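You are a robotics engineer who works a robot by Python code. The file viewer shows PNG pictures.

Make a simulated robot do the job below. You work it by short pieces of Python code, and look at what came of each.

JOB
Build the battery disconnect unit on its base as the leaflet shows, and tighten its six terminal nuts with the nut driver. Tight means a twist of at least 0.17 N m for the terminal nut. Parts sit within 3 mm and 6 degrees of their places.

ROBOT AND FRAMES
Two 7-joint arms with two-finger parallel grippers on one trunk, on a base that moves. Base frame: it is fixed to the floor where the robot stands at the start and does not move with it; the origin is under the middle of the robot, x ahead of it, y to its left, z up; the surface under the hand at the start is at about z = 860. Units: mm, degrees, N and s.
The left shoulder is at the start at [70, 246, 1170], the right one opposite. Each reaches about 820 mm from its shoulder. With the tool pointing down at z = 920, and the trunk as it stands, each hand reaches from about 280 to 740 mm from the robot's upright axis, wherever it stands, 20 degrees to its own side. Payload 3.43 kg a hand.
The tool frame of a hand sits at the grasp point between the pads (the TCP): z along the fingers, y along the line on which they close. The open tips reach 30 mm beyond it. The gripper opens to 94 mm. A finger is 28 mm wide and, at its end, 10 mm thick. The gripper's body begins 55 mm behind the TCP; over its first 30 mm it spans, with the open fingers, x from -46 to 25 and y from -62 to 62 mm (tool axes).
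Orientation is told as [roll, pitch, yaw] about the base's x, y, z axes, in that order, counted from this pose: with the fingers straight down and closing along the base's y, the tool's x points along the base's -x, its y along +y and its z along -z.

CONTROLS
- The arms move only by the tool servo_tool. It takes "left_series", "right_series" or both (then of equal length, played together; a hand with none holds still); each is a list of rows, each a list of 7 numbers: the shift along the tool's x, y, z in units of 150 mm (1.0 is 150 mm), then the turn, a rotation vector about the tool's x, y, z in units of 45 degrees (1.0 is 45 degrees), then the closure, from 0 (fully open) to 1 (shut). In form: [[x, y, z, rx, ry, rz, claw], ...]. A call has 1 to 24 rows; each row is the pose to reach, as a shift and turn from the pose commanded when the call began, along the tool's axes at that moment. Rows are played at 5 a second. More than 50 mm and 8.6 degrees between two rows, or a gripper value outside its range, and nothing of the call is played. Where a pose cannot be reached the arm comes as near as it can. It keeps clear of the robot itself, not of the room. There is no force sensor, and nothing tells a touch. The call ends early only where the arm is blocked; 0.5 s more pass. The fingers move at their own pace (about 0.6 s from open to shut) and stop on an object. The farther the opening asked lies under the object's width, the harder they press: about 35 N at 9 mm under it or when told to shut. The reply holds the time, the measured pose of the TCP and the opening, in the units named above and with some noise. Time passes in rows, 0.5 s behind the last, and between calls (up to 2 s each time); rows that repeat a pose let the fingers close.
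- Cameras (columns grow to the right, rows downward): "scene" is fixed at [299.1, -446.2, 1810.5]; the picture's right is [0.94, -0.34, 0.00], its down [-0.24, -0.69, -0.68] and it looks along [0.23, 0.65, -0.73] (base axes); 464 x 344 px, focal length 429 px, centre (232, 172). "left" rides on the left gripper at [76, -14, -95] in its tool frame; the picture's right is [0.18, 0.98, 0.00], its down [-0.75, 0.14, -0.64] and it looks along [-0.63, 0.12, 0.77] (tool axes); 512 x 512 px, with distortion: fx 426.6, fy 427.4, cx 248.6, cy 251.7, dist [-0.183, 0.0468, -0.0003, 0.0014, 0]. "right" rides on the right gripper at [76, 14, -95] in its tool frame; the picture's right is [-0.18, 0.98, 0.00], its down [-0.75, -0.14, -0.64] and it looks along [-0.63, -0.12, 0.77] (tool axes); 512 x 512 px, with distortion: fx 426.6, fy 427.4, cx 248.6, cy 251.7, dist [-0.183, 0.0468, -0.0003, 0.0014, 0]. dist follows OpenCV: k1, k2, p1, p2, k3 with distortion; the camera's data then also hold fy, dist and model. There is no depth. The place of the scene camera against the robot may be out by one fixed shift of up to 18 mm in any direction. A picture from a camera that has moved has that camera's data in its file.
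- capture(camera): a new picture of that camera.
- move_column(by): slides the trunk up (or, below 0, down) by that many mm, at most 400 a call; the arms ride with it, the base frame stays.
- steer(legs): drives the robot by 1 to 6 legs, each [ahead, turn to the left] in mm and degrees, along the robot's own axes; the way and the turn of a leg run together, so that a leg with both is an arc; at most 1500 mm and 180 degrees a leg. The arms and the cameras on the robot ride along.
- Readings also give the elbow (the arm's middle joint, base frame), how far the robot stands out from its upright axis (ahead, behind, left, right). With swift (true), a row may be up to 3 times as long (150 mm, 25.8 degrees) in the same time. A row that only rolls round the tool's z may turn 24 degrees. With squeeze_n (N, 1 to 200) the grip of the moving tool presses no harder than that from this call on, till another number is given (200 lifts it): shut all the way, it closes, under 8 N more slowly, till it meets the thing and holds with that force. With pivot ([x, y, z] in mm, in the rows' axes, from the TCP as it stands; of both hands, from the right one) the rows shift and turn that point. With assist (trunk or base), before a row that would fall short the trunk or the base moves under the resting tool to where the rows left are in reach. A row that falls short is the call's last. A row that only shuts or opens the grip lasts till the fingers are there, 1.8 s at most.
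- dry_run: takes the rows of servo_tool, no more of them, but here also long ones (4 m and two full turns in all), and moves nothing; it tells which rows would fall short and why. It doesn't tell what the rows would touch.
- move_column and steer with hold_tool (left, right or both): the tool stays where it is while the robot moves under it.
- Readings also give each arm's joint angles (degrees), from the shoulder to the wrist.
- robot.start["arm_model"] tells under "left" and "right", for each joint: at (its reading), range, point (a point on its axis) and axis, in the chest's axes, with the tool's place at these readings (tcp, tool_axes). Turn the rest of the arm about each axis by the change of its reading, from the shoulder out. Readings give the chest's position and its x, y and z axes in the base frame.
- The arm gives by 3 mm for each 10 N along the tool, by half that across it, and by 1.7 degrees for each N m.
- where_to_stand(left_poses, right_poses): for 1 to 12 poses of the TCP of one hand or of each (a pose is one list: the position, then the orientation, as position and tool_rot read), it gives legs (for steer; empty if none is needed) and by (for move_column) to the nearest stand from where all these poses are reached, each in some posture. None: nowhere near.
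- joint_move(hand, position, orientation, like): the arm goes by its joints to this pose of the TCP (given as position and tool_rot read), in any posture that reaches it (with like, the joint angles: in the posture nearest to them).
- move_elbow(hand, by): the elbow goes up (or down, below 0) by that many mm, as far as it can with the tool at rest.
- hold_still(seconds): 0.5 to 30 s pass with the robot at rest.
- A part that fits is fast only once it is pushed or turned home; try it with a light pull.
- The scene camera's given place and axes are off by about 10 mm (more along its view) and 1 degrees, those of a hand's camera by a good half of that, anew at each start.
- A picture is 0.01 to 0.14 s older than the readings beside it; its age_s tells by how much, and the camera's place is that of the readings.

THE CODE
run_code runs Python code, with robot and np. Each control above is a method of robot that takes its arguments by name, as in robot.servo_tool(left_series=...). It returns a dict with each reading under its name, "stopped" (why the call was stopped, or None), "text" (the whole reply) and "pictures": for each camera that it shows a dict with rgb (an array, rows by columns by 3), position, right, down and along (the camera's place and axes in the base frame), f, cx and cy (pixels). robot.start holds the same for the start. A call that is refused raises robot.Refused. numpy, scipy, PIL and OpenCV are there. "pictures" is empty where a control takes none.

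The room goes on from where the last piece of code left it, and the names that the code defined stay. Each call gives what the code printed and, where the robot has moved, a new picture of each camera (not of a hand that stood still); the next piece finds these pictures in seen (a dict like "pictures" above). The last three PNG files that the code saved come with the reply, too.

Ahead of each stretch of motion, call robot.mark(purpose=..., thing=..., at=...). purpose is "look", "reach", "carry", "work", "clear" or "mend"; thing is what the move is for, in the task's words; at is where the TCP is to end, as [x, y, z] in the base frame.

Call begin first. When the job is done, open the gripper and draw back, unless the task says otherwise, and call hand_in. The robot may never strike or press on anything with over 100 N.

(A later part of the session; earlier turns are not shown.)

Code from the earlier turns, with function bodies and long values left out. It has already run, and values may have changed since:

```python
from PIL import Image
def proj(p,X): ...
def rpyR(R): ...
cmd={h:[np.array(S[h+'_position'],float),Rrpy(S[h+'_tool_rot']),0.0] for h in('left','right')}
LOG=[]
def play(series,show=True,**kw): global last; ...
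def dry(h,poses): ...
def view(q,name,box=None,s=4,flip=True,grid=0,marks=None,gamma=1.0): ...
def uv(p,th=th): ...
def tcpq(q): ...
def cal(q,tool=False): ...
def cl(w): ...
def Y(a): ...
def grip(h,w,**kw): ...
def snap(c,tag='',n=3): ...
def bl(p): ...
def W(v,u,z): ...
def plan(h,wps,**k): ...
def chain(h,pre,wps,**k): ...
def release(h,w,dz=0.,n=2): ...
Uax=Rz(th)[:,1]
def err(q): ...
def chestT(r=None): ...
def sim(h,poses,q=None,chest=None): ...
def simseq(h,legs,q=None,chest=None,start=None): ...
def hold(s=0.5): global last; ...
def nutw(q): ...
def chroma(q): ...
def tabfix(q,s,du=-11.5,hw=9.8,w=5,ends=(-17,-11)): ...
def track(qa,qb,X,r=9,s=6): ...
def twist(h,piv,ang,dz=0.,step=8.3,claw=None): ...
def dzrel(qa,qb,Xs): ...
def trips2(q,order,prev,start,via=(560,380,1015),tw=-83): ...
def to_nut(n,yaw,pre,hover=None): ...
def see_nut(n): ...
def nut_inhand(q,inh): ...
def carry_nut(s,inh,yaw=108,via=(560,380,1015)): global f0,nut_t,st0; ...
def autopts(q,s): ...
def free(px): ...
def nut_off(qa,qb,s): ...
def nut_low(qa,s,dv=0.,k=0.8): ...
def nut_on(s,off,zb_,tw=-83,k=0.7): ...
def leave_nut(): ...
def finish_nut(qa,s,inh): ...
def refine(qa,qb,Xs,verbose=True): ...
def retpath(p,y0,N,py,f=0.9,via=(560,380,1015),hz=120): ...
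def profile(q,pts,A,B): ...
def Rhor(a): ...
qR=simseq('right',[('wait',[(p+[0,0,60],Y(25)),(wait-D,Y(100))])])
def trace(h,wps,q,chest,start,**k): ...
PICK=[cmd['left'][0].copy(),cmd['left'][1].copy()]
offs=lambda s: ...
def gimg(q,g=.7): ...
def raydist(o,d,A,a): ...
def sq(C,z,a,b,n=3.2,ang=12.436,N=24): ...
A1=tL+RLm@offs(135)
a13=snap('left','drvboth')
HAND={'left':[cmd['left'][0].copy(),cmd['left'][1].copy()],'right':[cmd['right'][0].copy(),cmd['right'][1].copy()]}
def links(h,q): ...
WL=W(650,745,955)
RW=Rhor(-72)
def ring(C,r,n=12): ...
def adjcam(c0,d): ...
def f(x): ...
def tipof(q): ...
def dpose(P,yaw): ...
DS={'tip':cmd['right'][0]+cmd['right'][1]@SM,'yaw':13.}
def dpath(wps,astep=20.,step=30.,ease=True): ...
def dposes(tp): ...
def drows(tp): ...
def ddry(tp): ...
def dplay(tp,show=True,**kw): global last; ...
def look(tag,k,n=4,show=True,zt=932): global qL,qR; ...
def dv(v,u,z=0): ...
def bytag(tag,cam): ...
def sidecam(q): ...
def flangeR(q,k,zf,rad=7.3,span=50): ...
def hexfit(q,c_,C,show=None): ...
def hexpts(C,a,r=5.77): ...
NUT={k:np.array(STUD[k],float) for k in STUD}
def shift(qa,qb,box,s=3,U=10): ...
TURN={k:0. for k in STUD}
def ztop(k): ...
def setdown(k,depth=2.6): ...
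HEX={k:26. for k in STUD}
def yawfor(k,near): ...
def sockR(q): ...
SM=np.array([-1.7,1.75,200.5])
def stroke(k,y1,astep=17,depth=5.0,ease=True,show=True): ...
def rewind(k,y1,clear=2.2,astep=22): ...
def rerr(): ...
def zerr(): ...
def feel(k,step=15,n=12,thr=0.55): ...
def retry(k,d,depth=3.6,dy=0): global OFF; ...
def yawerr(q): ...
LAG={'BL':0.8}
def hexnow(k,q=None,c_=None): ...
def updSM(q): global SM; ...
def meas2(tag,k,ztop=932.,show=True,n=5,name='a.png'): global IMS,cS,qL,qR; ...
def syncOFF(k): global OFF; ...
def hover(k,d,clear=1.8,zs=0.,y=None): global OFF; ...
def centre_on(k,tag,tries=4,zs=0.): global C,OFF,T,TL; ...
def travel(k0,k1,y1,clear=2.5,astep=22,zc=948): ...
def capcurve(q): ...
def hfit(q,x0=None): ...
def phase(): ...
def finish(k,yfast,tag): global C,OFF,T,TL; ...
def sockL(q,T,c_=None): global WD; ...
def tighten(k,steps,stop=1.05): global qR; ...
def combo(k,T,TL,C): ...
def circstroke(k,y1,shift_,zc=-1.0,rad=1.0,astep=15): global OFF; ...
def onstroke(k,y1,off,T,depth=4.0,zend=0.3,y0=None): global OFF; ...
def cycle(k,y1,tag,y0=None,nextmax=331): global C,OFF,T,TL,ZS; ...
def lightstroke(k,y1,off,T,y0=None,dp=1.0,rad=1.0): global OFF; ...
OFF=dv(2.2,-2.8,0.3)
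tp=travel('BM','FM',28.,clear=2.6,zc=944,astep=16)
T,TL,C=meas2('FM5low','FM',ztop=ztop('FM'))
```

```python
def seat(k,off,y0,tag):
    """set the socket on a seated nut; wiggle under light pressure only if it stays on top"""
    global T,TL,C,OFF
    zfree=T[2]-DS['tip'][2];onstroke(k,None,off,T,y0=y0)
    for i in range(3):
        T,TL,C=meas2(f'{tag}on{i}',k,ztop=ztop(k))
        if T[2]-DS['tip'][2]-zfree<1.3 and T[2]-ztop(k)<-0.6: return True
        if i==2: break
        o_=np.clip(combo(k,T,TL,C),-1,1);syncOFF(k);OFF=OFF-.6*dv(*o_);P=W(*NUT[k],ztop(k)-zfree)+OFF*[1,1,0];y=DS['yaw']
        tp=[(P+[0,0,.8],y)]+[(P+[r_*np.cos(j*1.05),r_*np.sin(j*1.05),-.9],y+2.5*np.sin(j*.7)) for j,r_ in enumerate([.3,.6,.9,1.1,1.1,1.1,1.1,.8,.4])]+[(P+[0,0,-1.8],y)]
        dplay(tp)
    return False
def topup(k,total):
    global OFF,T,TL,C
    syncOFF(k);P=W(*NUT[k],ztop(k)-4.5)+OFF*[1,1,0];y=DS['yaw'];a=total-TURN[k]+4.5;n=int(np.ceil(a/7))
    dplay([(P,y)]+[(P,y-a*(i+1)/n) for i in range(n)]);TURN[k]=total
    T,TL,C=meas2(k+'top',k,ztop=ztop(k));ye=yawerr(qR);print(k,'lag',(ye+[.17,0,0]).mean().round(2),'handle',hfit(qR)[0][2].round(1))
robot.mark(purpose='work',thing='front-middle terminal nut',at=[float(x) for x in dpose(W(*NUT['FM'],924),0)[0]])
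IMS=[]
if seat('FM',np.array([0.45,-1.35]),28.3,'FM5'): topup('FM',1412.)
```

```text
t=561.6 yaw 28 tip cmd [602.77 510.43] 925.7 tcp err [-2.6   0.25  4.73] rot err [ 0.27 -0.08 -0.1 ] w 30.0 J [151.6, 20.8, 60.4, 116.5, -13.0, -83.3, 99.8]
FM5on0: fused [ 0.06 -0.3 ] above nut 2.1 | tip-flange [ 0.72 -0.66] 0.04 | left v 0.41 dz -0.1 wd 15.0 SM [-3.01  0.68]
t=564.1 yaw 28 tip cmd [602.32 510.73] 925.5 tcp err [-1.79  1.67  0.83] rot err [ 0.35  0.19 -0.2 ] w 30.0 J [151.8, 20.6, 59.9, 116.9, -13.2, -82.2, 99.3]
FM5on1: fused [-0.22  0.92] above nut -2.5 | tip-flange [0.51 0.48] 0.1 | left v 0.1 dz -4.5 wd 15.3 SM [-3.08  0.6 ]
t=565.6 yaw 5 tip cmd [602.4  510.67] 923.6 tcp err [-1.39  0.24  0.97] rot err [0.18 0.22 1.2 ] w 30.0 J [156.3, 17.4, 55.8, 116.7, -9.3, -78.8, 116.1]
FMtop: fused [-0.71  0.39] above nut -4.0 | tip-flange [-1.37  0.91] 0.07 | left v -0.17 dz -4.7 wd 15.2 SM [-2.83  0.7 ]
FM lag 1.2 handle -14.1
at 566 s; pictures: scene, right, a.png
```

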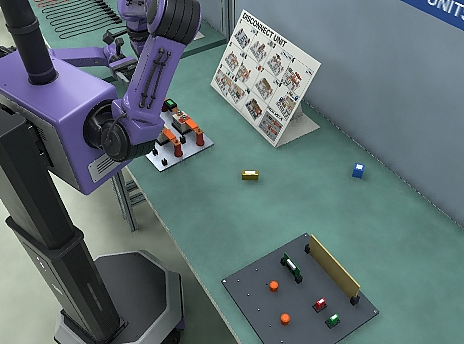

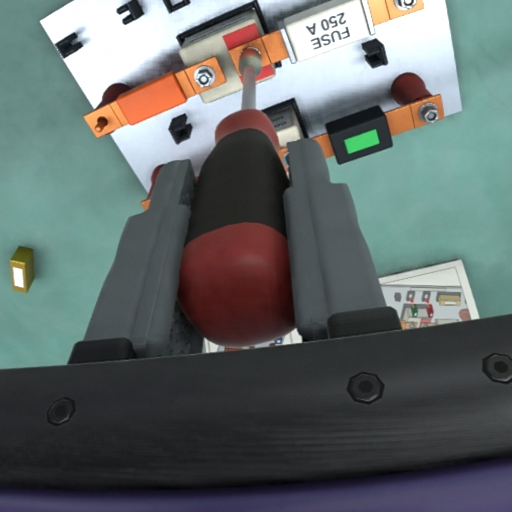

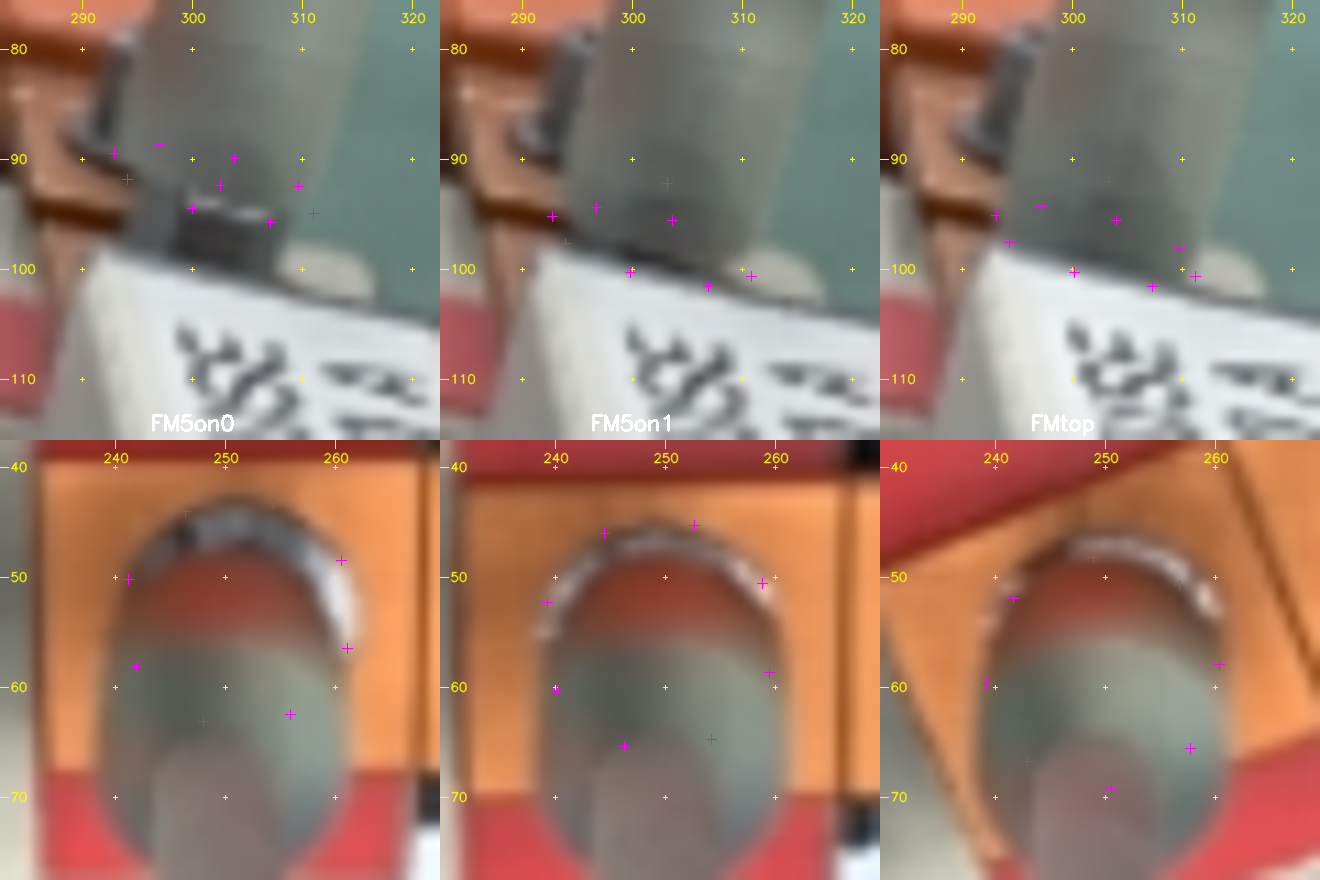

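```python
LAG['FM']=1.2;SM[2]=201.4;DS['tip']=cmd['right'][0]+cmd['right'][1]@SM
TURN['FL']=1388.;HEX['FL']=17.8
OFF=dv(2.2,-2.0,0.0)
tp=travel('FM','FL',33.8,clear=2.3,zc=950,astep=8)
robot.mark(purpose='carry',thing='nut driver to the front-left terminal nut',at=[float(x) for x in dpose(*tp[-1])[0]])
print(len(tp),ddry(tp),[round(x[0][2]) for x in tp])
dplay(tp,swift=True);IMS=[]
T,TL,C=meas2('FL6low','FL',ztop=ztop('FL'));print(bl(C)-NUT['FL'],combo('FL',T,TL,C),phase())
for k in('BM','BR','FM','BL','FR'):
    C0=W(*NUT[k],928.2);pc=proj(cal(qR),C0)
    if 12<pc[0]<500 and 12<pc[1]<170: a_,C1=hexfit(qR,cal(qR),C0);print(k,a_,bl(C1)-NUT[k],pc)
```

```text
12 every row is in reach [923, 932, 946, 950, 950, 950, 950, 950, 950, 934, 932, 930]
t=568.5 yaw 34 tip cmd [602.39 618.1 ] 930.4 tcp err [-1.04  0.36  0.86] rot err [0.22 0.03 0.1 ] w 30.0 J [143.2, 2.2, 65.7, 95.0, -10.4, -86.9, 97.4]
FL6low: fused [ 0.92 -0.57] above nut 2.1 | tip-flange [-1.46 -0.36] 0.1 | left v 0.87 dz 1.4 wd 15.1 SM [-3.21  0.54]
[ 2.38 -0.2 ] [ 1.01 -0.57] 16.667876956296325
BM 3.4089327542598706 [-0.7  -0.06] [104.27 156.  ]
BR 5.708843867407692 [-0.74  0.3 ] [ 62.67 153.3 ]
FM 56.389864209906406 [-0.37 -0.06] [93.6  47.18]
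BL 21.45203168104801 [1.15 0.58] [240.53 165.05]
FR 35.43171020939269 [-0.71 -0.02] [46.58 46.06]
at 568 s; pictures: scene, right, a.png
```

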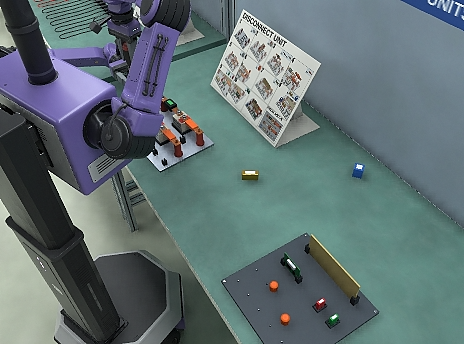

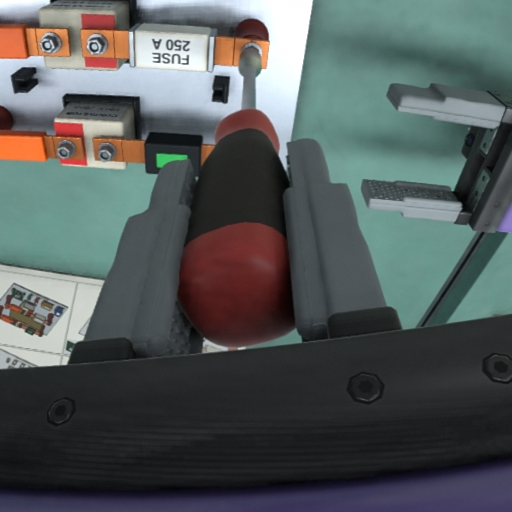

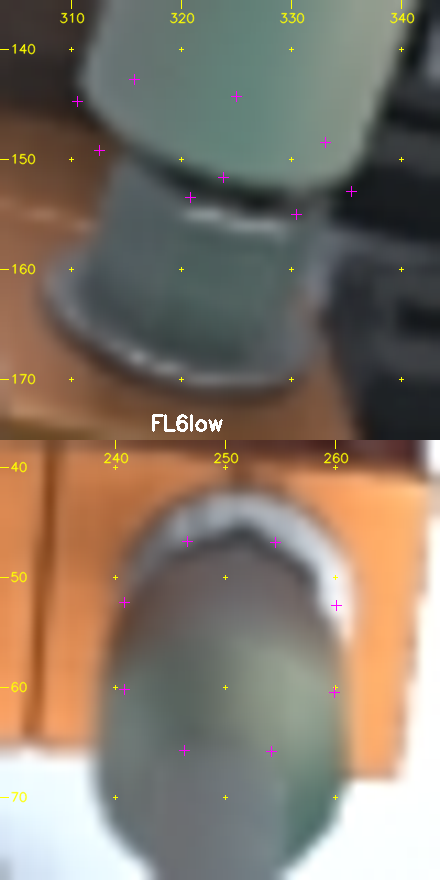

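```python
robot.mark(purpose='work',thing='front-left terminal nut',at=[float(x) for x in dpose(W(*NUT['FL'],924),0)[0]])
IMS=[]
if seat('FL',np.array([1.1,-0.75]),34.2,'FL6'): topup('FL',1412.)
```

```text
t=569.4 yaw 34 tip cmd [601.97 618.62] 926.7 tcp err [-1.79  1.69  1.47] rot err [0.08 0.06 0.2 ] w 30.0 J [143.0, 1.8, 65.7, 94.9, -10.6, -86.6, 97.0]
FL6on0: fused [-0.03  0.46] above nut -0.3 | tip-flange [0.18 0.02] 0.14 | left v 0.03 dz 0.4 wd 14.9 SM [-3.08  0.57]
t=571.9 yaw 34 tip cmd [601.73 618.48] 926.5 tcp err [-1.23  1.64  2.17] rot err [ 0.27  0.31 -0.  ] w 30.0 J [143.3, 1.9, 65.3, 94.9, -10.1, -86.2, 96.5]
FL6on1: fused [-1.04  1.54] above nut 0.4 | tip-flange [-0.59  0.7 ] 0.05 | left v -0.44 dz 1.0 wd 15.0 SM [-2.91  0.63]
t=574.6 yaw 34 tip cmd [601.82 617.9 ] 926.5 tcp err [-1.67  0.43  1.67] rot err [ 0.25  0.17 -0.  ] w 30.0 J [142.9, 2.2, 65.5, 95.2, -10.6, -86.3, 96.9]
FL6on2: fused [-0.85 -0.5 ] above nut -0.3 | tip-flange [ 0.16 -0.87] 0.14 | left v -0.17 dz 0.3 wd 15.0 SM [-3.   0.6]
at 575 s; pictures: scene, a.png
```

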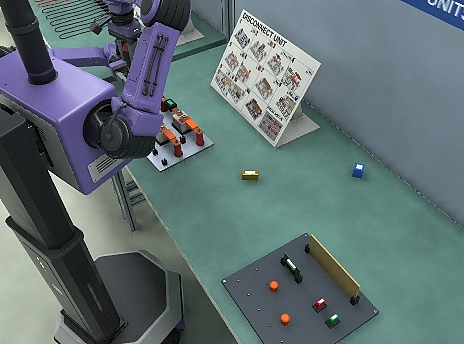

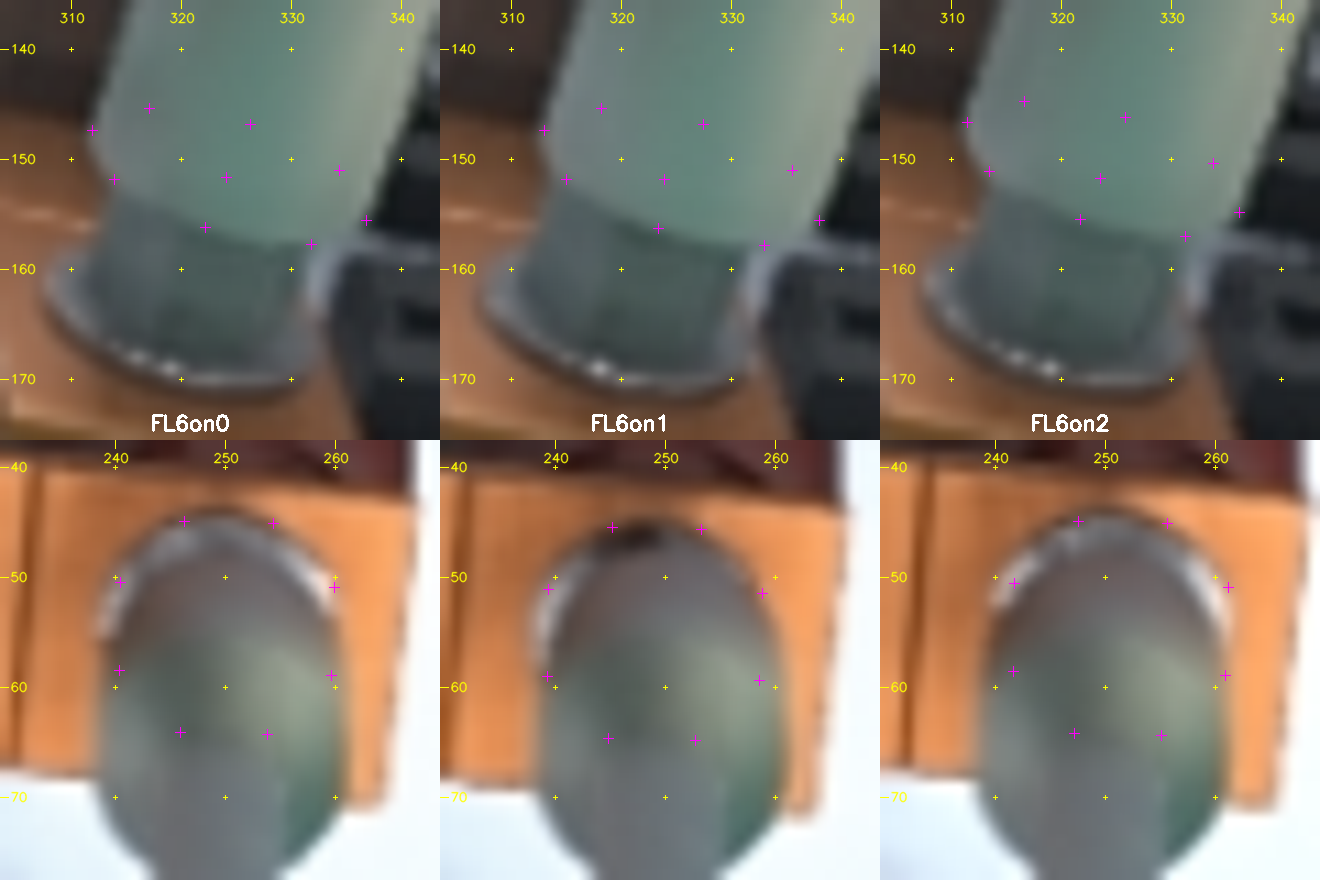

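```python
i0=bytag('FMlow','right')['id'];ims=[]
for k in('FL','BL'):
    for q in LOG[(i0 if k=='FL' else bytag('FLlow','right')['id']):]:
        if q['cam']!='right' or q['tag'].startswith(k): continue
        C0=W(*NUT[k],928.3);pc=proj(cal(q),C0)
        if 14<pc[0]<498 and 14<pc[1]<200 and (pc[1]<110 or abs(pc[0]-245)>110) and abs(pc[0]-250)>35:
            a_,C1=hexfit(q,cal(q),C0);print(k,q['tag'],round(a_,1),bl(C1)-NUT[k],pc.round())
            if k=='FL' and len(ims)<8: ims.append(view(q,None,(round(pc[0])-14,round(pc[1])-14,round(pc[0])+14,round(pc[1])+14),s=13,flip=False,marks=proj(cal(q),hexpts(C1,a_)),gamma=1.3))
while len(ims)<8: ims.append(ims[-1])
Image.fromarray(np.vstack([np.hstack(ims[:4]),np.hstack(ims[4:8])])).save('b.png')
```

```text
FL FR4turn 16.9 [ 0.51 -0.2 ] [377. 189.]
FL FRtight 15.4 [-0.13  0.98] [410. 157.]
FL FRtight 15.3 [-0.38  0.95] [437. 116.]
FL FRtight 17.8 [0.5  0.27] [457.  66.]
FL FM5low 17.8 [0.82 0.17] [409.  58.]
FL FM5on0 17.5 [-0.13  0.87] [407.  60.]
FL FM5on1 17.8 [-0.28  0.68] [408.  62.]
BL FLlow 23.7 [-0.23 -0.46] [370.  16.]
BL FLturn1 22.1 [0.46 0.62] [362.  94.]
BL FLlow2 19.5 [0.44 0.3 ] [360.  95.]
BL FLturn2 22.6 [-0.9   0.74] [363.  98.]
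BL FLlow3 24.5 [0.43 0.57] [360.  97.]
BL FLturn3 22.9 [-0.55  0.02] [363. 100.]
BL FLlow4 24.2 [-0.07 -0.21] [360. 101.]
BL FM4turn 23.6 [-0.35  1.17] [423. 128.]
BL FRtight 23.3 [0.32 0.34] [430. 173.]
BL FRtight 24.3 [0.73 1.13] [461. 129.]
BL FRtight 21.8 [1.05 0.69] [485.  73.]
BL BR4turn 22.7 [-0.3  0.8] [441. 104.]
BL BM4turn 26.1 [0.37 0.26] [407.  66.]
BL FM5low 26.0 [0.59 0.25] [388. 165.]
BL FM5on0 23.6 [-0.12  0.97] [387. 167.]
BL FM5on1 22.7 [-0.59  0.73] [387. 170.]
BL FMtop 21.7 [-0.55  0.37] [431. 117.]
at 575 s; pictures: b.png
```

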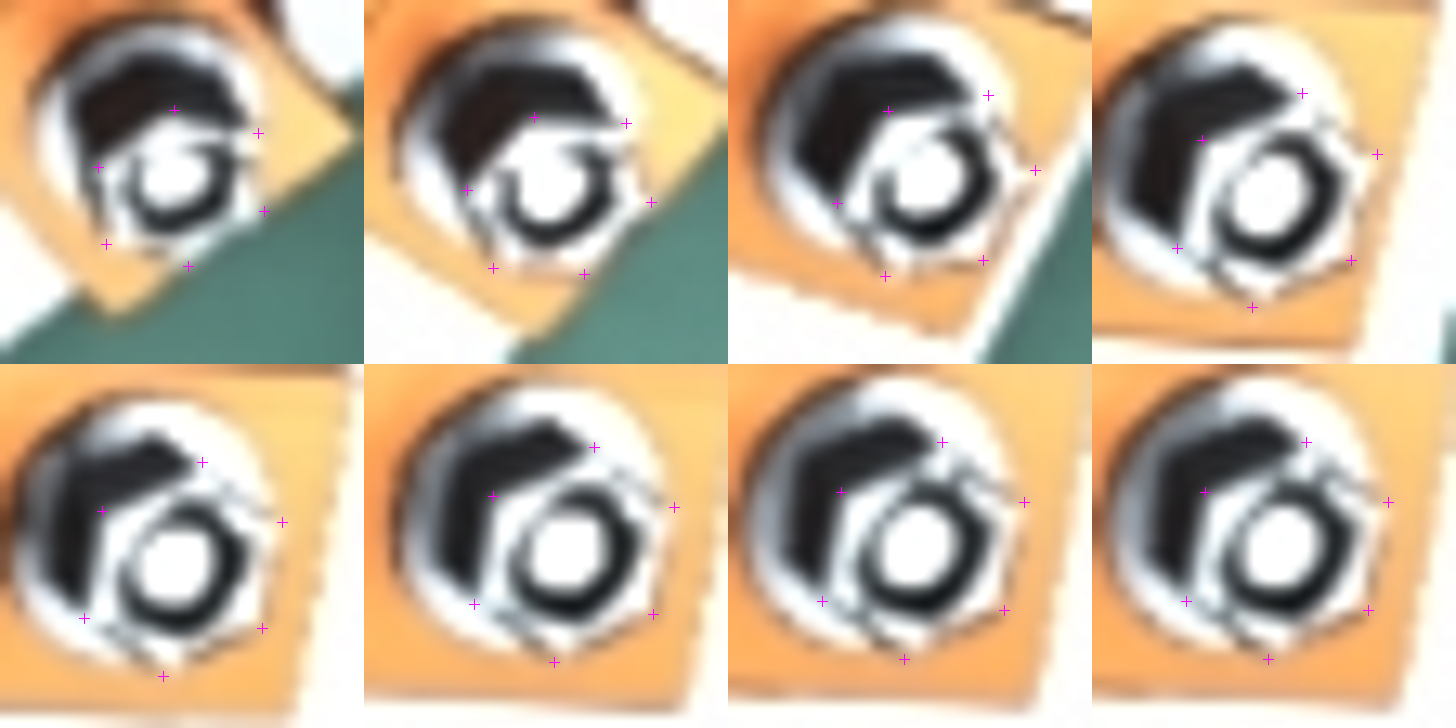

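```python
IMS=[];P=DS['tip']+dv(0.15,0.4)
dplay([(P+[0,0,.5],34.2),(P-[0,0,1.2],34.2),(P-[0,0,3],34.2)])
T,TL,C=meas2('FL6on3','FL',ztop=ztop('FL'))
if T[2]-ztop('FL')<-1.5: topup('FL',1412.)
```

```text
t=575.7 yaw 34 tip cmd [602.06 618.29] 923.5 tcp err [-1.79  0.21  1.57] rot err [0.22 0.03 0.  ] w 30.0 J [142.9, 1.9, 65.4, 95.4, -10.9, -85.8, 96.9]
FL6on3: fused [-0.54  0.33] above nut -3.6 | tip-flange [ 0.61 -0.32] 0.05 | left v 0.18 dz -2.5 wd 15.1 SM [-3.01  0.6 ]
t=577.4 yaw 6 tip cmd [602.08 618.29] 923.6 tcp err [-1.61  0.11  0.76] rot err [0.28 0.23 1.  ] w 30.0 J [149.2, -1.7, 59.6, 95.0, -3.7, -81.7, 117.0]
FLtop: fused [-0.69 -0.14] above nut -4.0 | tip-flange [0.2  0.33] 0.08 | left v -0.12 dz -3.9 wd 15.2 SM [-2.98  0.12]
FL lag 0.98 handle -13.7
at 577 s; pictures: scene, right, a.png
```

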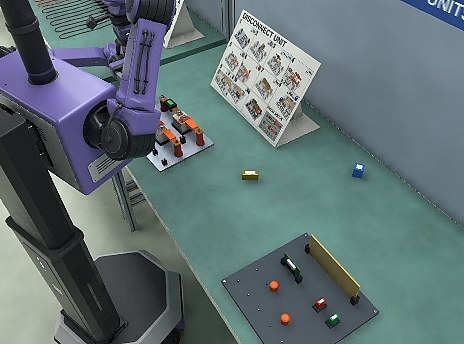

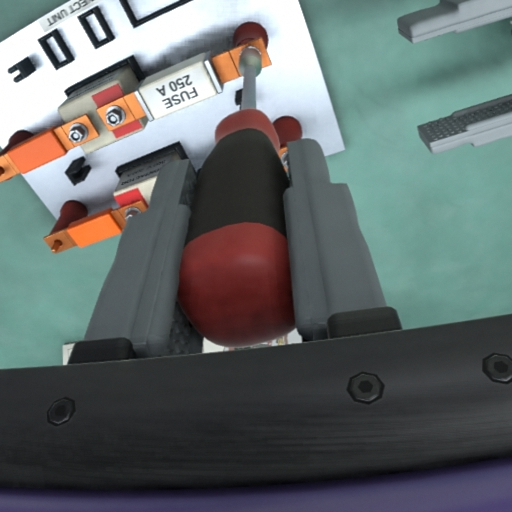

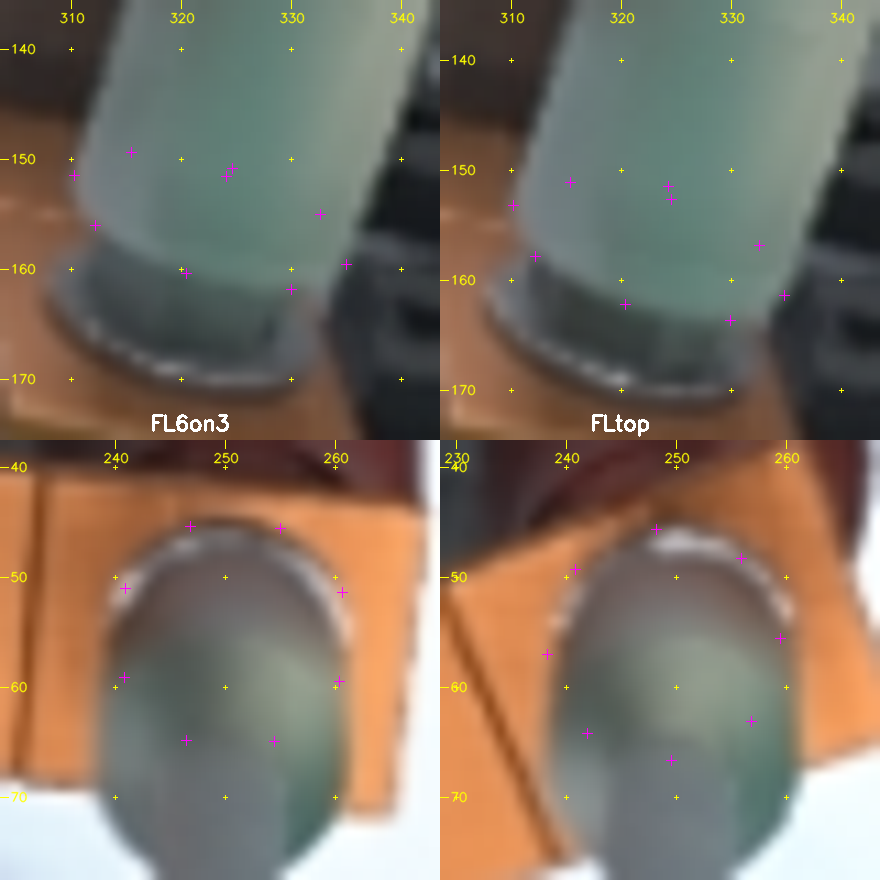

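```python
LAG['FL']=1.0
OFF=dv(2.2,-2.5,0.5)
tp=travel('FL','BL',39.6,clear=2.3,zc=944,astep=8)
robot.mark(purpose='carry',thing='nut driver to the back-left terminal nut',at=[float(x) for x in dpose(*tp[-1])[0]])
print(len(tp),ddry(tp))
dplay(tp,swift=True);IMS=[]
T,TL,C=meas2('BL8low','BL',ztop=ztop('BL'));print(bl(C)-NUT['BL'],combo('BL',T,TL,C),phase())
```

```text
11 every row is in reach
t=580.0 yaw 40 tip cmd [686.57 617.46] 931.0 tcp err [-0.75 -0.61 -0.46] rot err [ 0.18  0.41 -0.2 ] w 30.0 J [135.4, 3.0, 62.4, 82.5, -12.3, -93.8, 85.3]
BL8low: fused [-0.21 -0.8 ] above nut 3.1 | tip-flange [ 0.77 -1.1 ] 0.14 | left v -0.13 dz 3.7 wd 15.3 SM [-3.23  0.59]
[-0.97  0.3 ] [ 0.2  -0.97] 17.106994548007165
at 580 s; pictures: scene, right, a.png
```

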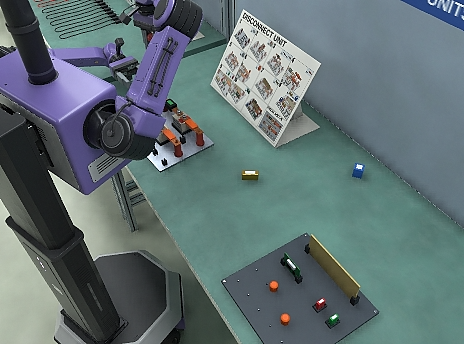

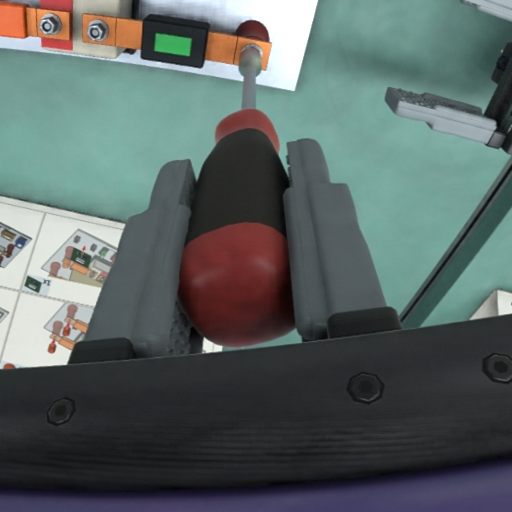

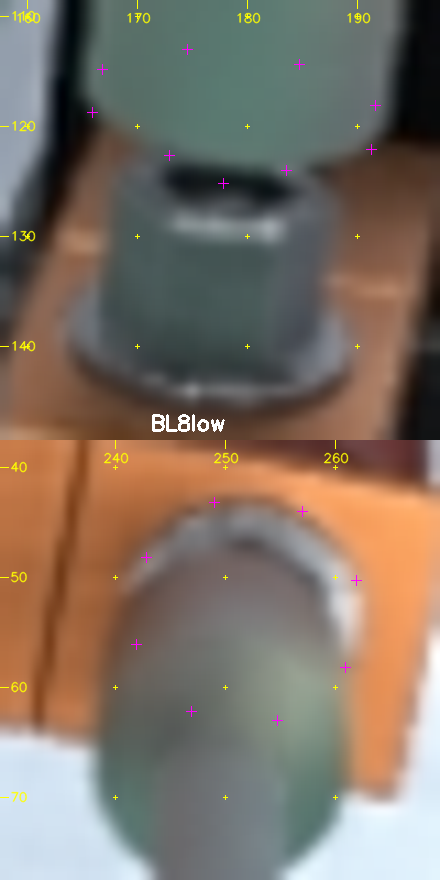

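```python
robot.mark(purpose='work',thing='back-left terminal nut',at=[float(x) for x in dpose(W(*NUT['BL'],924),0)[0]])
IMS=[];P=DS['tip']*[1,1,0]+dv(-0.1,0.95);zt=ztop('BL')
dplay([(P+[0,0,zt+z_],40.) for z_ in(2.2,.5,-1.2,-3.0)])
T,TL,C=meas2('BL8on','BL',ztop=ztop('BL'))
if T[2]-ztop('BL')<-1.5: topup('BL',1412.)
```

```text
t=581.2 yaw 40 tip cmd [686.54 618.94] 925.2 tcp err [-2.38  2.53  1.24] rot err [-0.04  0.36 -0.1 ] w 30.0 J [134.8, 2.5, 62.2, 82.4, -12.7, -93.3, 84.7]
BL8on: fused [-0.95  0.93] above nut -2.4 | tip-flange [0.42 0.53] 0.06 | left v -0.3 dz -1.3 wd 15.2 SM [-3.1   0.61]
t=583.0 yaw 6 tip cmd [686.41 618.9 ] 923.7 tcp err [-1.24  0.31  2.24] rot err [0.05 0.41 0.9 ] w 30.0 J [141.1, -1.4, 54.5, 82.4, -5.1, -87.9, 110.2]
BLtop: fused [-0.85  0.94] above nut -3.0 | tip-flange [-1.19  0.65] 0.22 | left v -0.23 dz -2.7 wd 15.3 SM [-3.04  0.32]
BL lag 0.89 handle -13.9
at 583 s; pictures: scene, right, a.png
```

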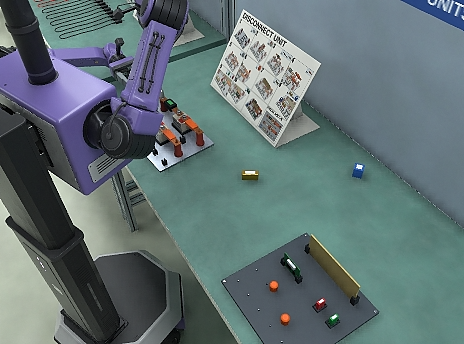

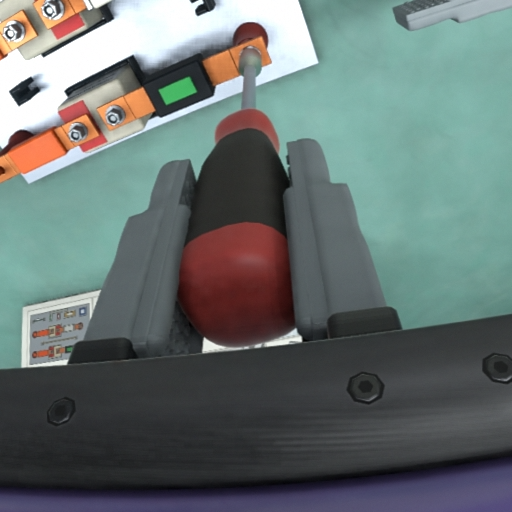

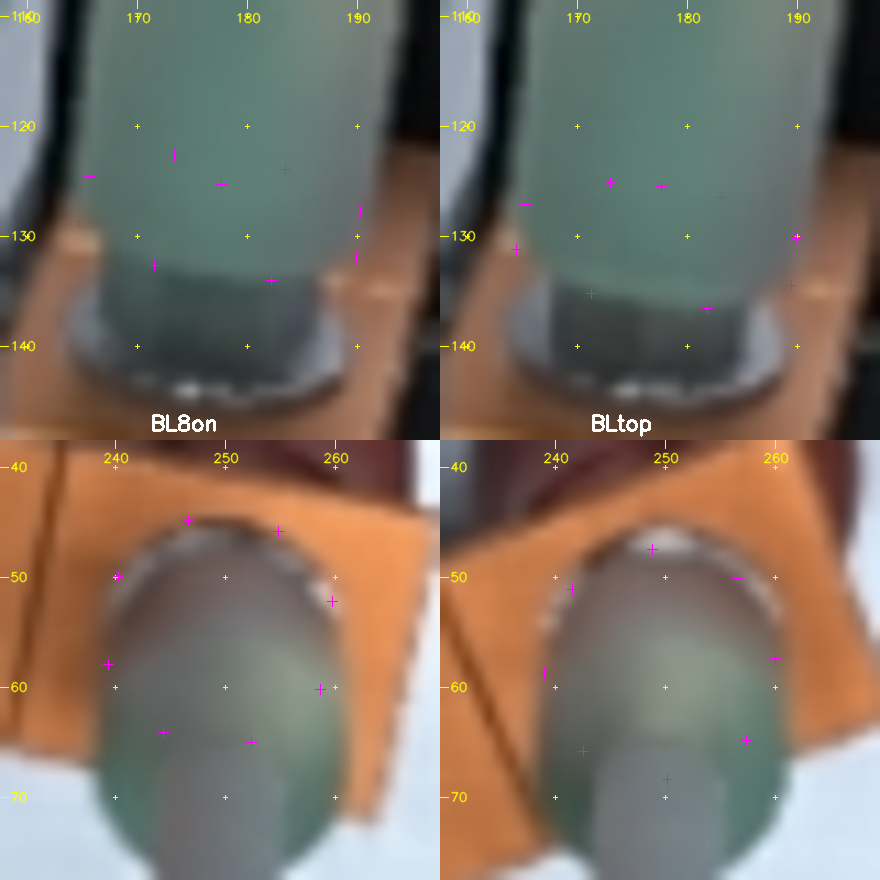

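```python
LAG['BL']=0.9
pL,RHl=HAND['left'];tipH=np.r_[(A1-1.0*Uax)[:2],962.0]+dv(2.0,-2.2,1.0)
T0=DS['tip'].copy();y0=DS['yaw']
tp=[(T0+[0,0,1.5],y0+6),(T0+[0,0,9],y0+6.5),(T0+[0,0,22],y0+6)]+[((T0+(tipH-T0)*x)*[1,1,0]+[0,0,z_],y0+6+(8-y0-6)*x) for x,z_ in((.12,957),(.4,962),(.7,tipH[2]),(.92,tipH[2]),(1,tipH[2]))]
psR=dposes(tp)
pre=[tuple(cmd['left'])]*2
psL=chain('left',pre,[(WL+[0,0,70],RW,cl(60)),(pL+62*Uax,RHl,cl(54))],blend=1.)
print(len(psR),len(psL),sim('left',psL)[1],dry('left',psL),dry('right',psR))
for i,x in enumerate(psL): print(uv(x[0]).round(),x[0][2].round(),uv(psR[min(i,len(psR)-1)][0]).round())
robot.mark(purpose='carry',thing='nut driver back to its place',at=[float(x) for x in psR[-1][0]])
play({'left':psL,'right':psR});DS['tip'],DS['yaw']=tipH,8.
a15=snap('left','back');b5=snap('right','back');tR,RRm=tcpq(b5);tL,RLm=tcpq(a15)
ax=lambda s:tR+RRm@np.array([SM[0],SM[1],SM[2]-s])
print('axis s135',ax(135.5),'in left tool',RLm.T@(ax(135.5)-tL),err(a15))
view(a15,'a.png',s=2,flip=False,grid=50,marks=proj(cal(a15),np.array([ax(s) for s in(0,22,60,100,123,138,148)])));view(b5,'b.png',s=2,flip=False,grid=50);
```

```text
8 9 J [  60.   40.  123.   83.  126.   92. -109.] elbow [ 115. 1002. 1062.] min z 1041 margin 22 (J3) perr 0 every row is in reach every row is in reach
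[805. 575.] 955.0 [682. 620.]
[805. 575.] 955.0 [682. 620.]
[805. 575.] 973.0 [682. 620.]
[802. 578.] 1006.0 [676. 625.]
[790. 588.] 1032.0 [662. 636.]
[771. 607.] 1053.0 [647. 647.]
[750. 628.] 1071.0 [636. 656.]
[728. 649.] 1089.0 [632. 659.]
[717. 660.] 1098.0 [632. 659.]
t=585.6 left pos [ 490.1  841.7 1098. ] rot [95.0, 89.7, -162.0] w 54.1 err [-0.01 -0.61  0.  ] [-0.09  0.29 -0.  ] J [59.8, 40.8, 122.1, 83.5, 127.3, 91.1, -108.8]
t=585.6 right pos [ 505.5  759.4 1164.5] rot [0.3, 0.4, 7.9] w 30.0 err [-1.59  0.06  0.1 ] [ 0.24  0.44 -0.1 ] J [143.5, 7.8, 53.7, 84.3, -4.5, -94.9, 107.1]
axis s135 [ 508.01  760.13 1098.99] in left tool [ 1.21  0.38 83.17] [-0.54 -1.08 -0.23]
at 586 s; pictures: scene, right, left, a.png, b.png
```

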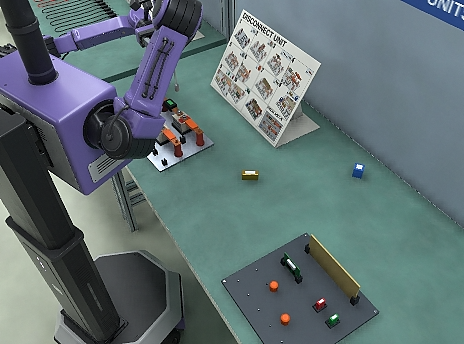

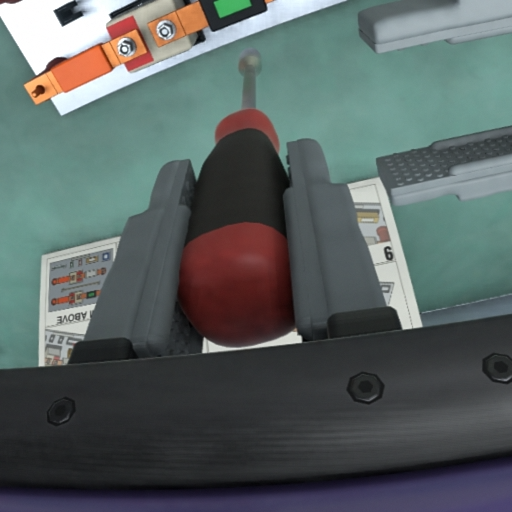

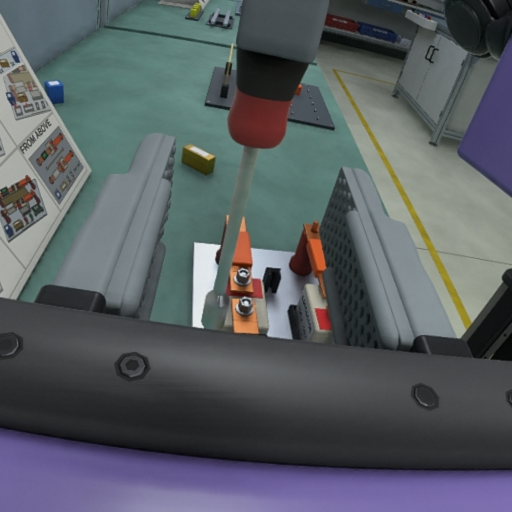

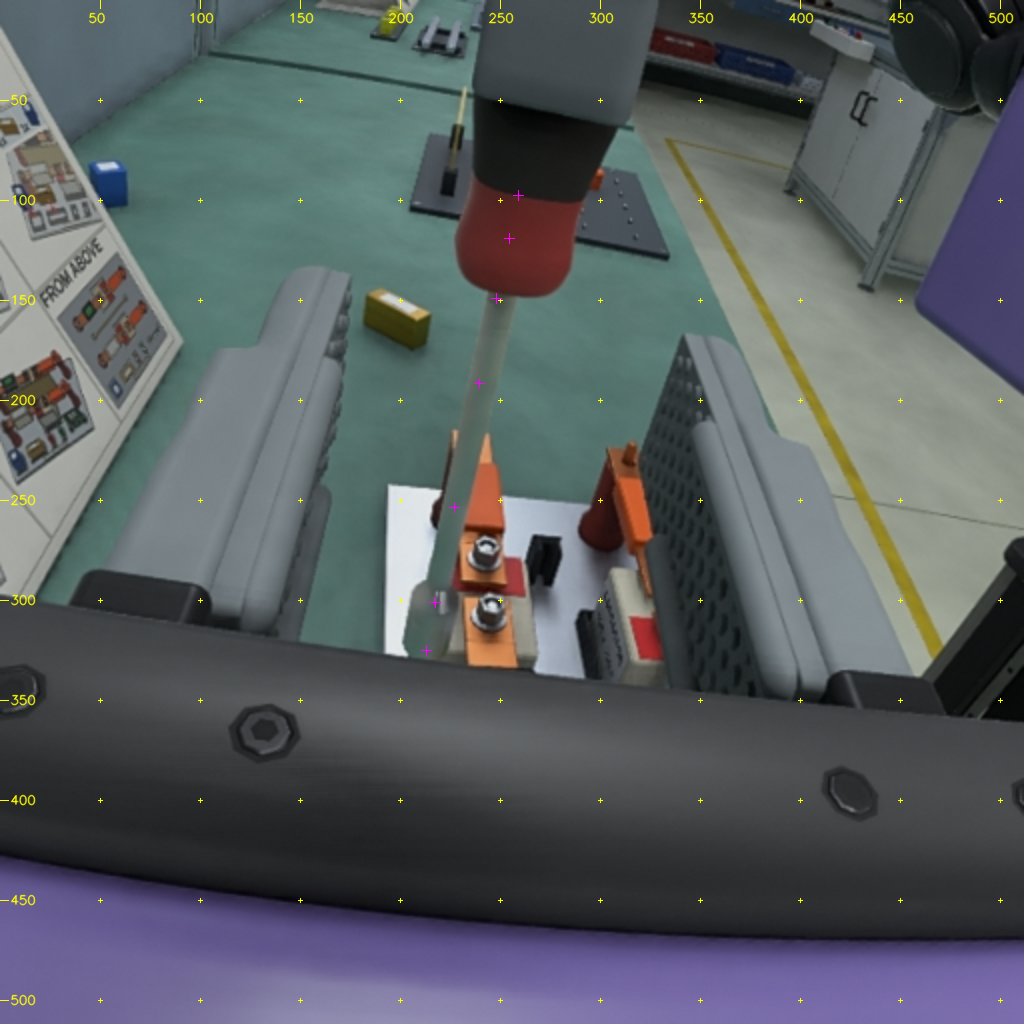

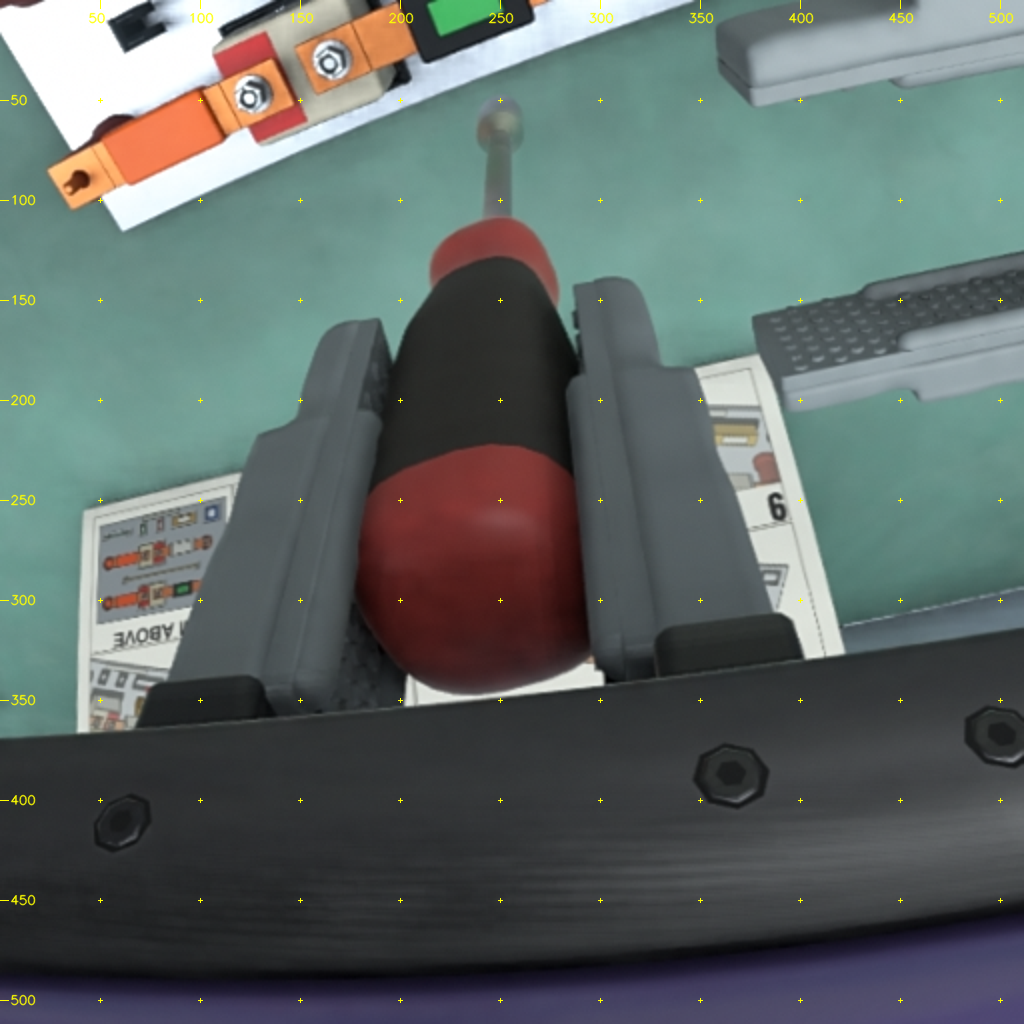

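```python
tg=cmd['left'][0]+RLm@np.array([0.8,0.8,62.5])
robot.mark(purpose='reach',thing='nut driver',at=[float(x) for x in tg])
ps=plan('left',[(tg,RHl,cl(46),24)])
play({'left':ps})
a16=snap('left','back2');b6=snap('right','back2');tR,RRm=tcpq(b6);tL,RLm=tcpq(a16)
print('in left tool',RLm.T@(ax(135.5)-tL),err(a16))
if np.abs(RLm.T@(ax(135.5)-tL)-[0,0,20.5]).max()<3.5:
    grip('left',0)
    a17=snap('left','back3');b7=snap('right','back3')
    Image.fromarray(np.hstack([view(q,None,(130,0,400,350),s=2,flip=False,grid=50) for q in (a13,a17)])).save('a.png')
for t in ['nutBLon','n5open','nutFLon','n4open','nutFRhover','n6open','wait0','wait1']:
    q=bytag(t,'right');print(t,q['tcp'].round(),rpyR(q['R']).round(),q['J'],q['chest'].round())
```

```text
t=587.5 left pos [ 501.5  780.1 1100. ] rot [96.1, 89.8, -160.9] w 45.5 err [-1.96 -1.14  1.19] [-0.07  0.19 -0.  ] J [58.5, 37.0, 121.4, 89.6, 127.9, 80.3, -102.0]
in left tool [-0.12 -1.54 20.84] [-1.75 -1.01  0.23]
t=588.2 left pos [ 501.8  780.4 1099.8] rot [99.2, 89.7, -157.6] w 26.3 err [-1.66 -0.84  0.99] [-0.11  0.28  0.2 ] J [58.5, 37.0, 121.4, 89.5, 127.9, 80.4, -102.1]
nutBLon [461. 801. 958.] [ 0. -0. 25.] [104.6  -6.1  60.   55.1 -33.2 -88.   87.6] [  22.  439. 1168.]
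n5open [648.  30. 902.] [ 0.  0. 19.] [ 132.3  116.2   54.9   84.8  -70.4 -113.1   26.2] [  21.  440. 1170.]
nutFLon [380. 776. 958.] [ 0.  0. 25.] [101.3   1.1  72.9  76.2 -47.4 -91.5 107.5] [  21.  438. 1168.]
n4open [648.  89. 902.] [ 0.  0. 18.] [104.4 108.1  67.3  92.5 -65.  -97.7  31.4] [  22.  439. 1172.]
nutFRhover [424. 643. 984.] [  0.  -0. 108.] [103.   30.5  77.2 106.8 -51.4 -97.   29.9] [  21.  439. 1169.]
n6open [599. -36. 901.] [  0.  -0. 100.] [ 135.9  127.8   64.1   85.4  -73.7 -124.7  -60.8] [  22.  439. 1169.]
wait0 [ 389.  557. 1186.] [ 0.  0. 13.] [ 150.4   36.9   62.8  114.1  -10.  -103.9  117.1] [  20.  440. 1170.]
wait1 [ 480.  620. 1188.] [ 0.  0. 13.] [ 150.4   36.8   62.8  114.   -10.  -103.9  117.1] [ 114.  502. 1169.]
at 588 s; pictures: scene, left, a.png
```

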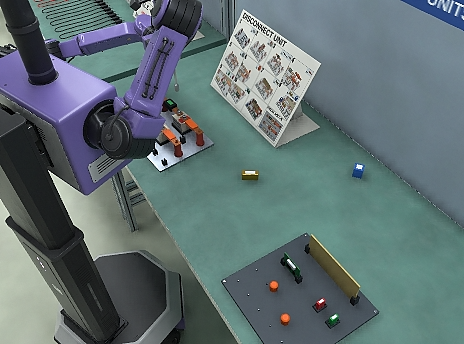

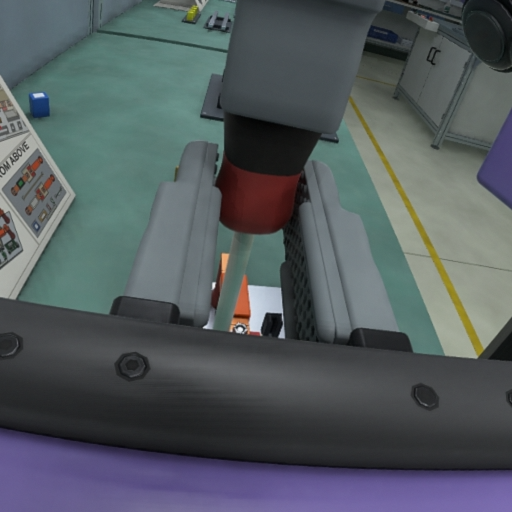

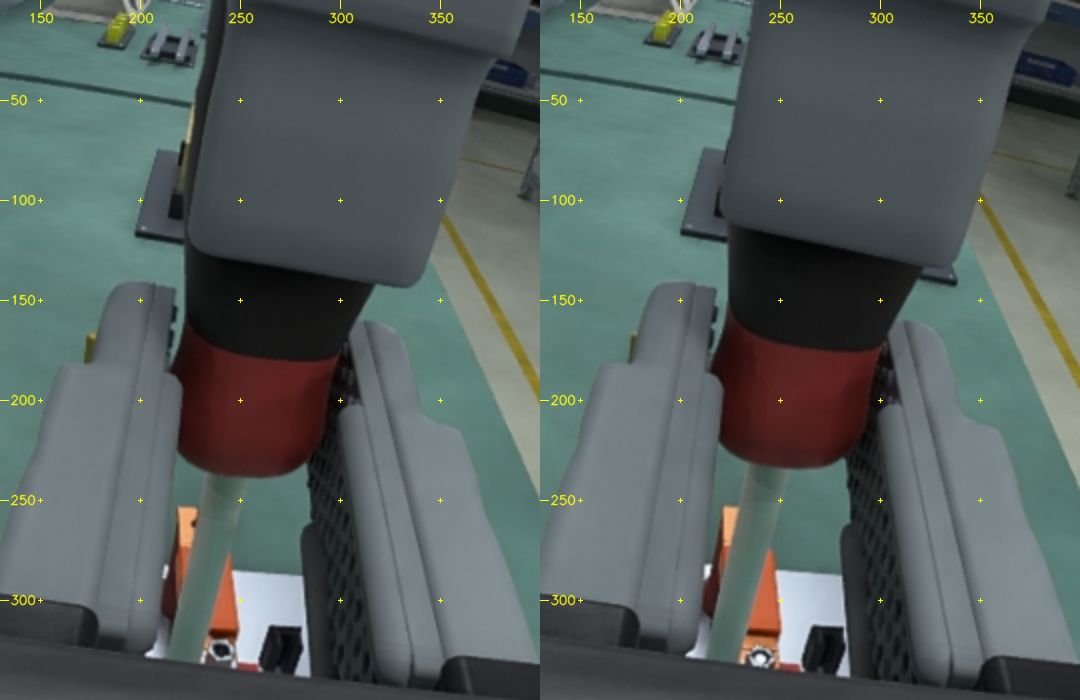

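```python
pr=cmd['right'][0].copy();Rr=cmd['right'][1]
cC,hC=chestT();SH=np.array([-95.,-64,0]);cA=(cC+SH,hC)
VIA=np.array([560.,380,1015])
psR=chain('right',release('right',56,0,2),[(pr+[0,0,78],Rr,cl(56),32),(pr+[0,0,82]-110*Uax,Y(10),cl(50)),(VIA-SH+[-20,20,60],Y(10),cl(45))],blend=1.2)
qv,t_=sim('right',psR);print(len(psR),t_,dry('right',psR))
st=[psR[-1][0]+SH,psR[-1][1],psR[-1][2]]
for yaw in (12,-20,60,100):
    print(yaw);simseq('right',[('cap1',[(np.array([551,19,985.]),Y(yaw),None),(np.array([551,19,905.]),Y(yaw),None)]),('pin',[(np.array([551,19,985.]),Y(yaw),None),(VIA,Y((yaw+18)/2),None),(W(685,392.5,1000),Y(18),None),(W(685,392.5,957),Y(18),None)]),('cap2',[(W(685,392.5,1000),Y(18),None),(VIA,Y((yaw+18)/2),None),(np.array([543,-66,985.]),Y(yaw),None),(np.array([543,-66,905.]),Y(yaw),None)])],q=qv,chest=cA,start=st)
# left: reverse of the way up
p0,R0=PICK
psL=plan('left',[(p0+[0,0,130],R0,None),(p0+[0,0,30],R0,None,35)],blend=1.2)
print(len(psL),sim('left',psL)[1],dry('left',psL))
print([q['tag'] for q in LOG[:58]])
```

```text
15 J [ 160.   69.   30.  120.  -35. -105.   96.] elbow [ 509.  153. 1271.] min z 1271 margin 10 (J1) perr 0 every row is in reach
12
   cap1 13 J [ 156.  146.   64.  105.  -64. -164.   56.] elbow [250.  74. 957.] min z 957 margin 0 (J6) perr 0
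   pin 18 J [116.  37.  55. 100. -49. -82.  93.] elbow [ 489.  271. 1259.] min z 977 margin 2 (J6) perr 0
   cap2 20 J [ 161.  144.   73.   92.  -74. -164.   38.] elbow [271.  76. 960.] min z 960 margin 0 (J6) perr 0
-20
   cap1 13 J [ 156.  146.   64.  105.  -64. -164.   88.] elbow [250.  74. 957.] min z 957 margin 0 (J6) perr 0
   pin 18 J [116.  37.  54. 100. -48. -81.  92.] elbow [ 488.  272. 1262.] min z 977 margin 2 (J6) perr 0
   cap2 20 J [ 161.  144.   73.   92.  -74. -164.   70.] elbow [271.  76. 960.] min z 960 margin 0 (J6) perr 0
60
   cap1 13 J [ 156.  146.   64.  105.  -64. -164.    7.] elbow [250.  74. 957.] min z 957 margin 0 (J6) perr 0
   pin 18 J [115.  37.  56. 100. -49. -82.  94.] elbow [ 490.  270. 1255.] min z 978 margin 2 (J6) perr 0
   cap2 20 J [ 161.  144.   73.   92.  -74. -164.  -10.] elbow [271.  76. 960.] min z 960 margin 0 (J6) perr 0
100
   cap1 15 J [ 156.  146.   64.  105.  -64. -164.  -32.] elbow [250.  74. 957.] min z 957 margin 0 (J6) perr 0
   pin 19 J [114.  38.  57. 100. -50. -83.  94.] elbow [ 491.  269. 1253.] min z 977 margin 2 (J6) perr 0
   cap2 21 J [ 161.  144.   73.   92.  -74. -164.  -50.] elbow [271.  76. 960.] min z 960 margin 0 (J6) perr 0
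28 J [115. -23.  19.  54. 148.  71.  84.] elbow [ 307.  782. 1256.] min z 1050 margin 0 (J2) perr 1 left hand would fall short: row 15, 16, 17, 18, 19, 20, 21, 22, 23, 24 (row 15: the arm would meet the other arm; short by 6.0 mm and 8.0 degrees; the last pose is in reach with the trunk moved by 50.0 mm; with assist the robot looks for a place from which the rows are in reach)
['start', 'start', 'start', 'leaf1', 'leaf2', 's1', 'park0', 'standA', 'standA', 'c1hover', 'c1open', 'c1grip', 'c1overbase', 'c1above', 'c1pressed', 'c1pull', 'c1pressed2', 'c1pull2', 'c1pull3', 'baseview', 'c2hover', 'c2open', 'c2grip', 'c2above', 'c2seated', 'fusehover', 'fuseopen', 'fusegrip', 'fuseabove', 'fuseseated', 's2', 'preshunt', 'shunthover', 'standB', 's3', 'shuntopen', 'shuntgrip', 'shuntabove', 'shuntseated', 'bar2hover', 'bar2open', 'bar2grip', 'bar2above', 'bar2seated', 'prebar1', 'bar1hover', 'bar1open', 'bar1grip', 'bar1above', 'bar1above2', 'bar1above3', 'bar1seated', 'tray', 'n3open', 'n3grip', 'n3grip2', 'n3open2', 'n3grip3']
at 588 s; pictures: scene
```

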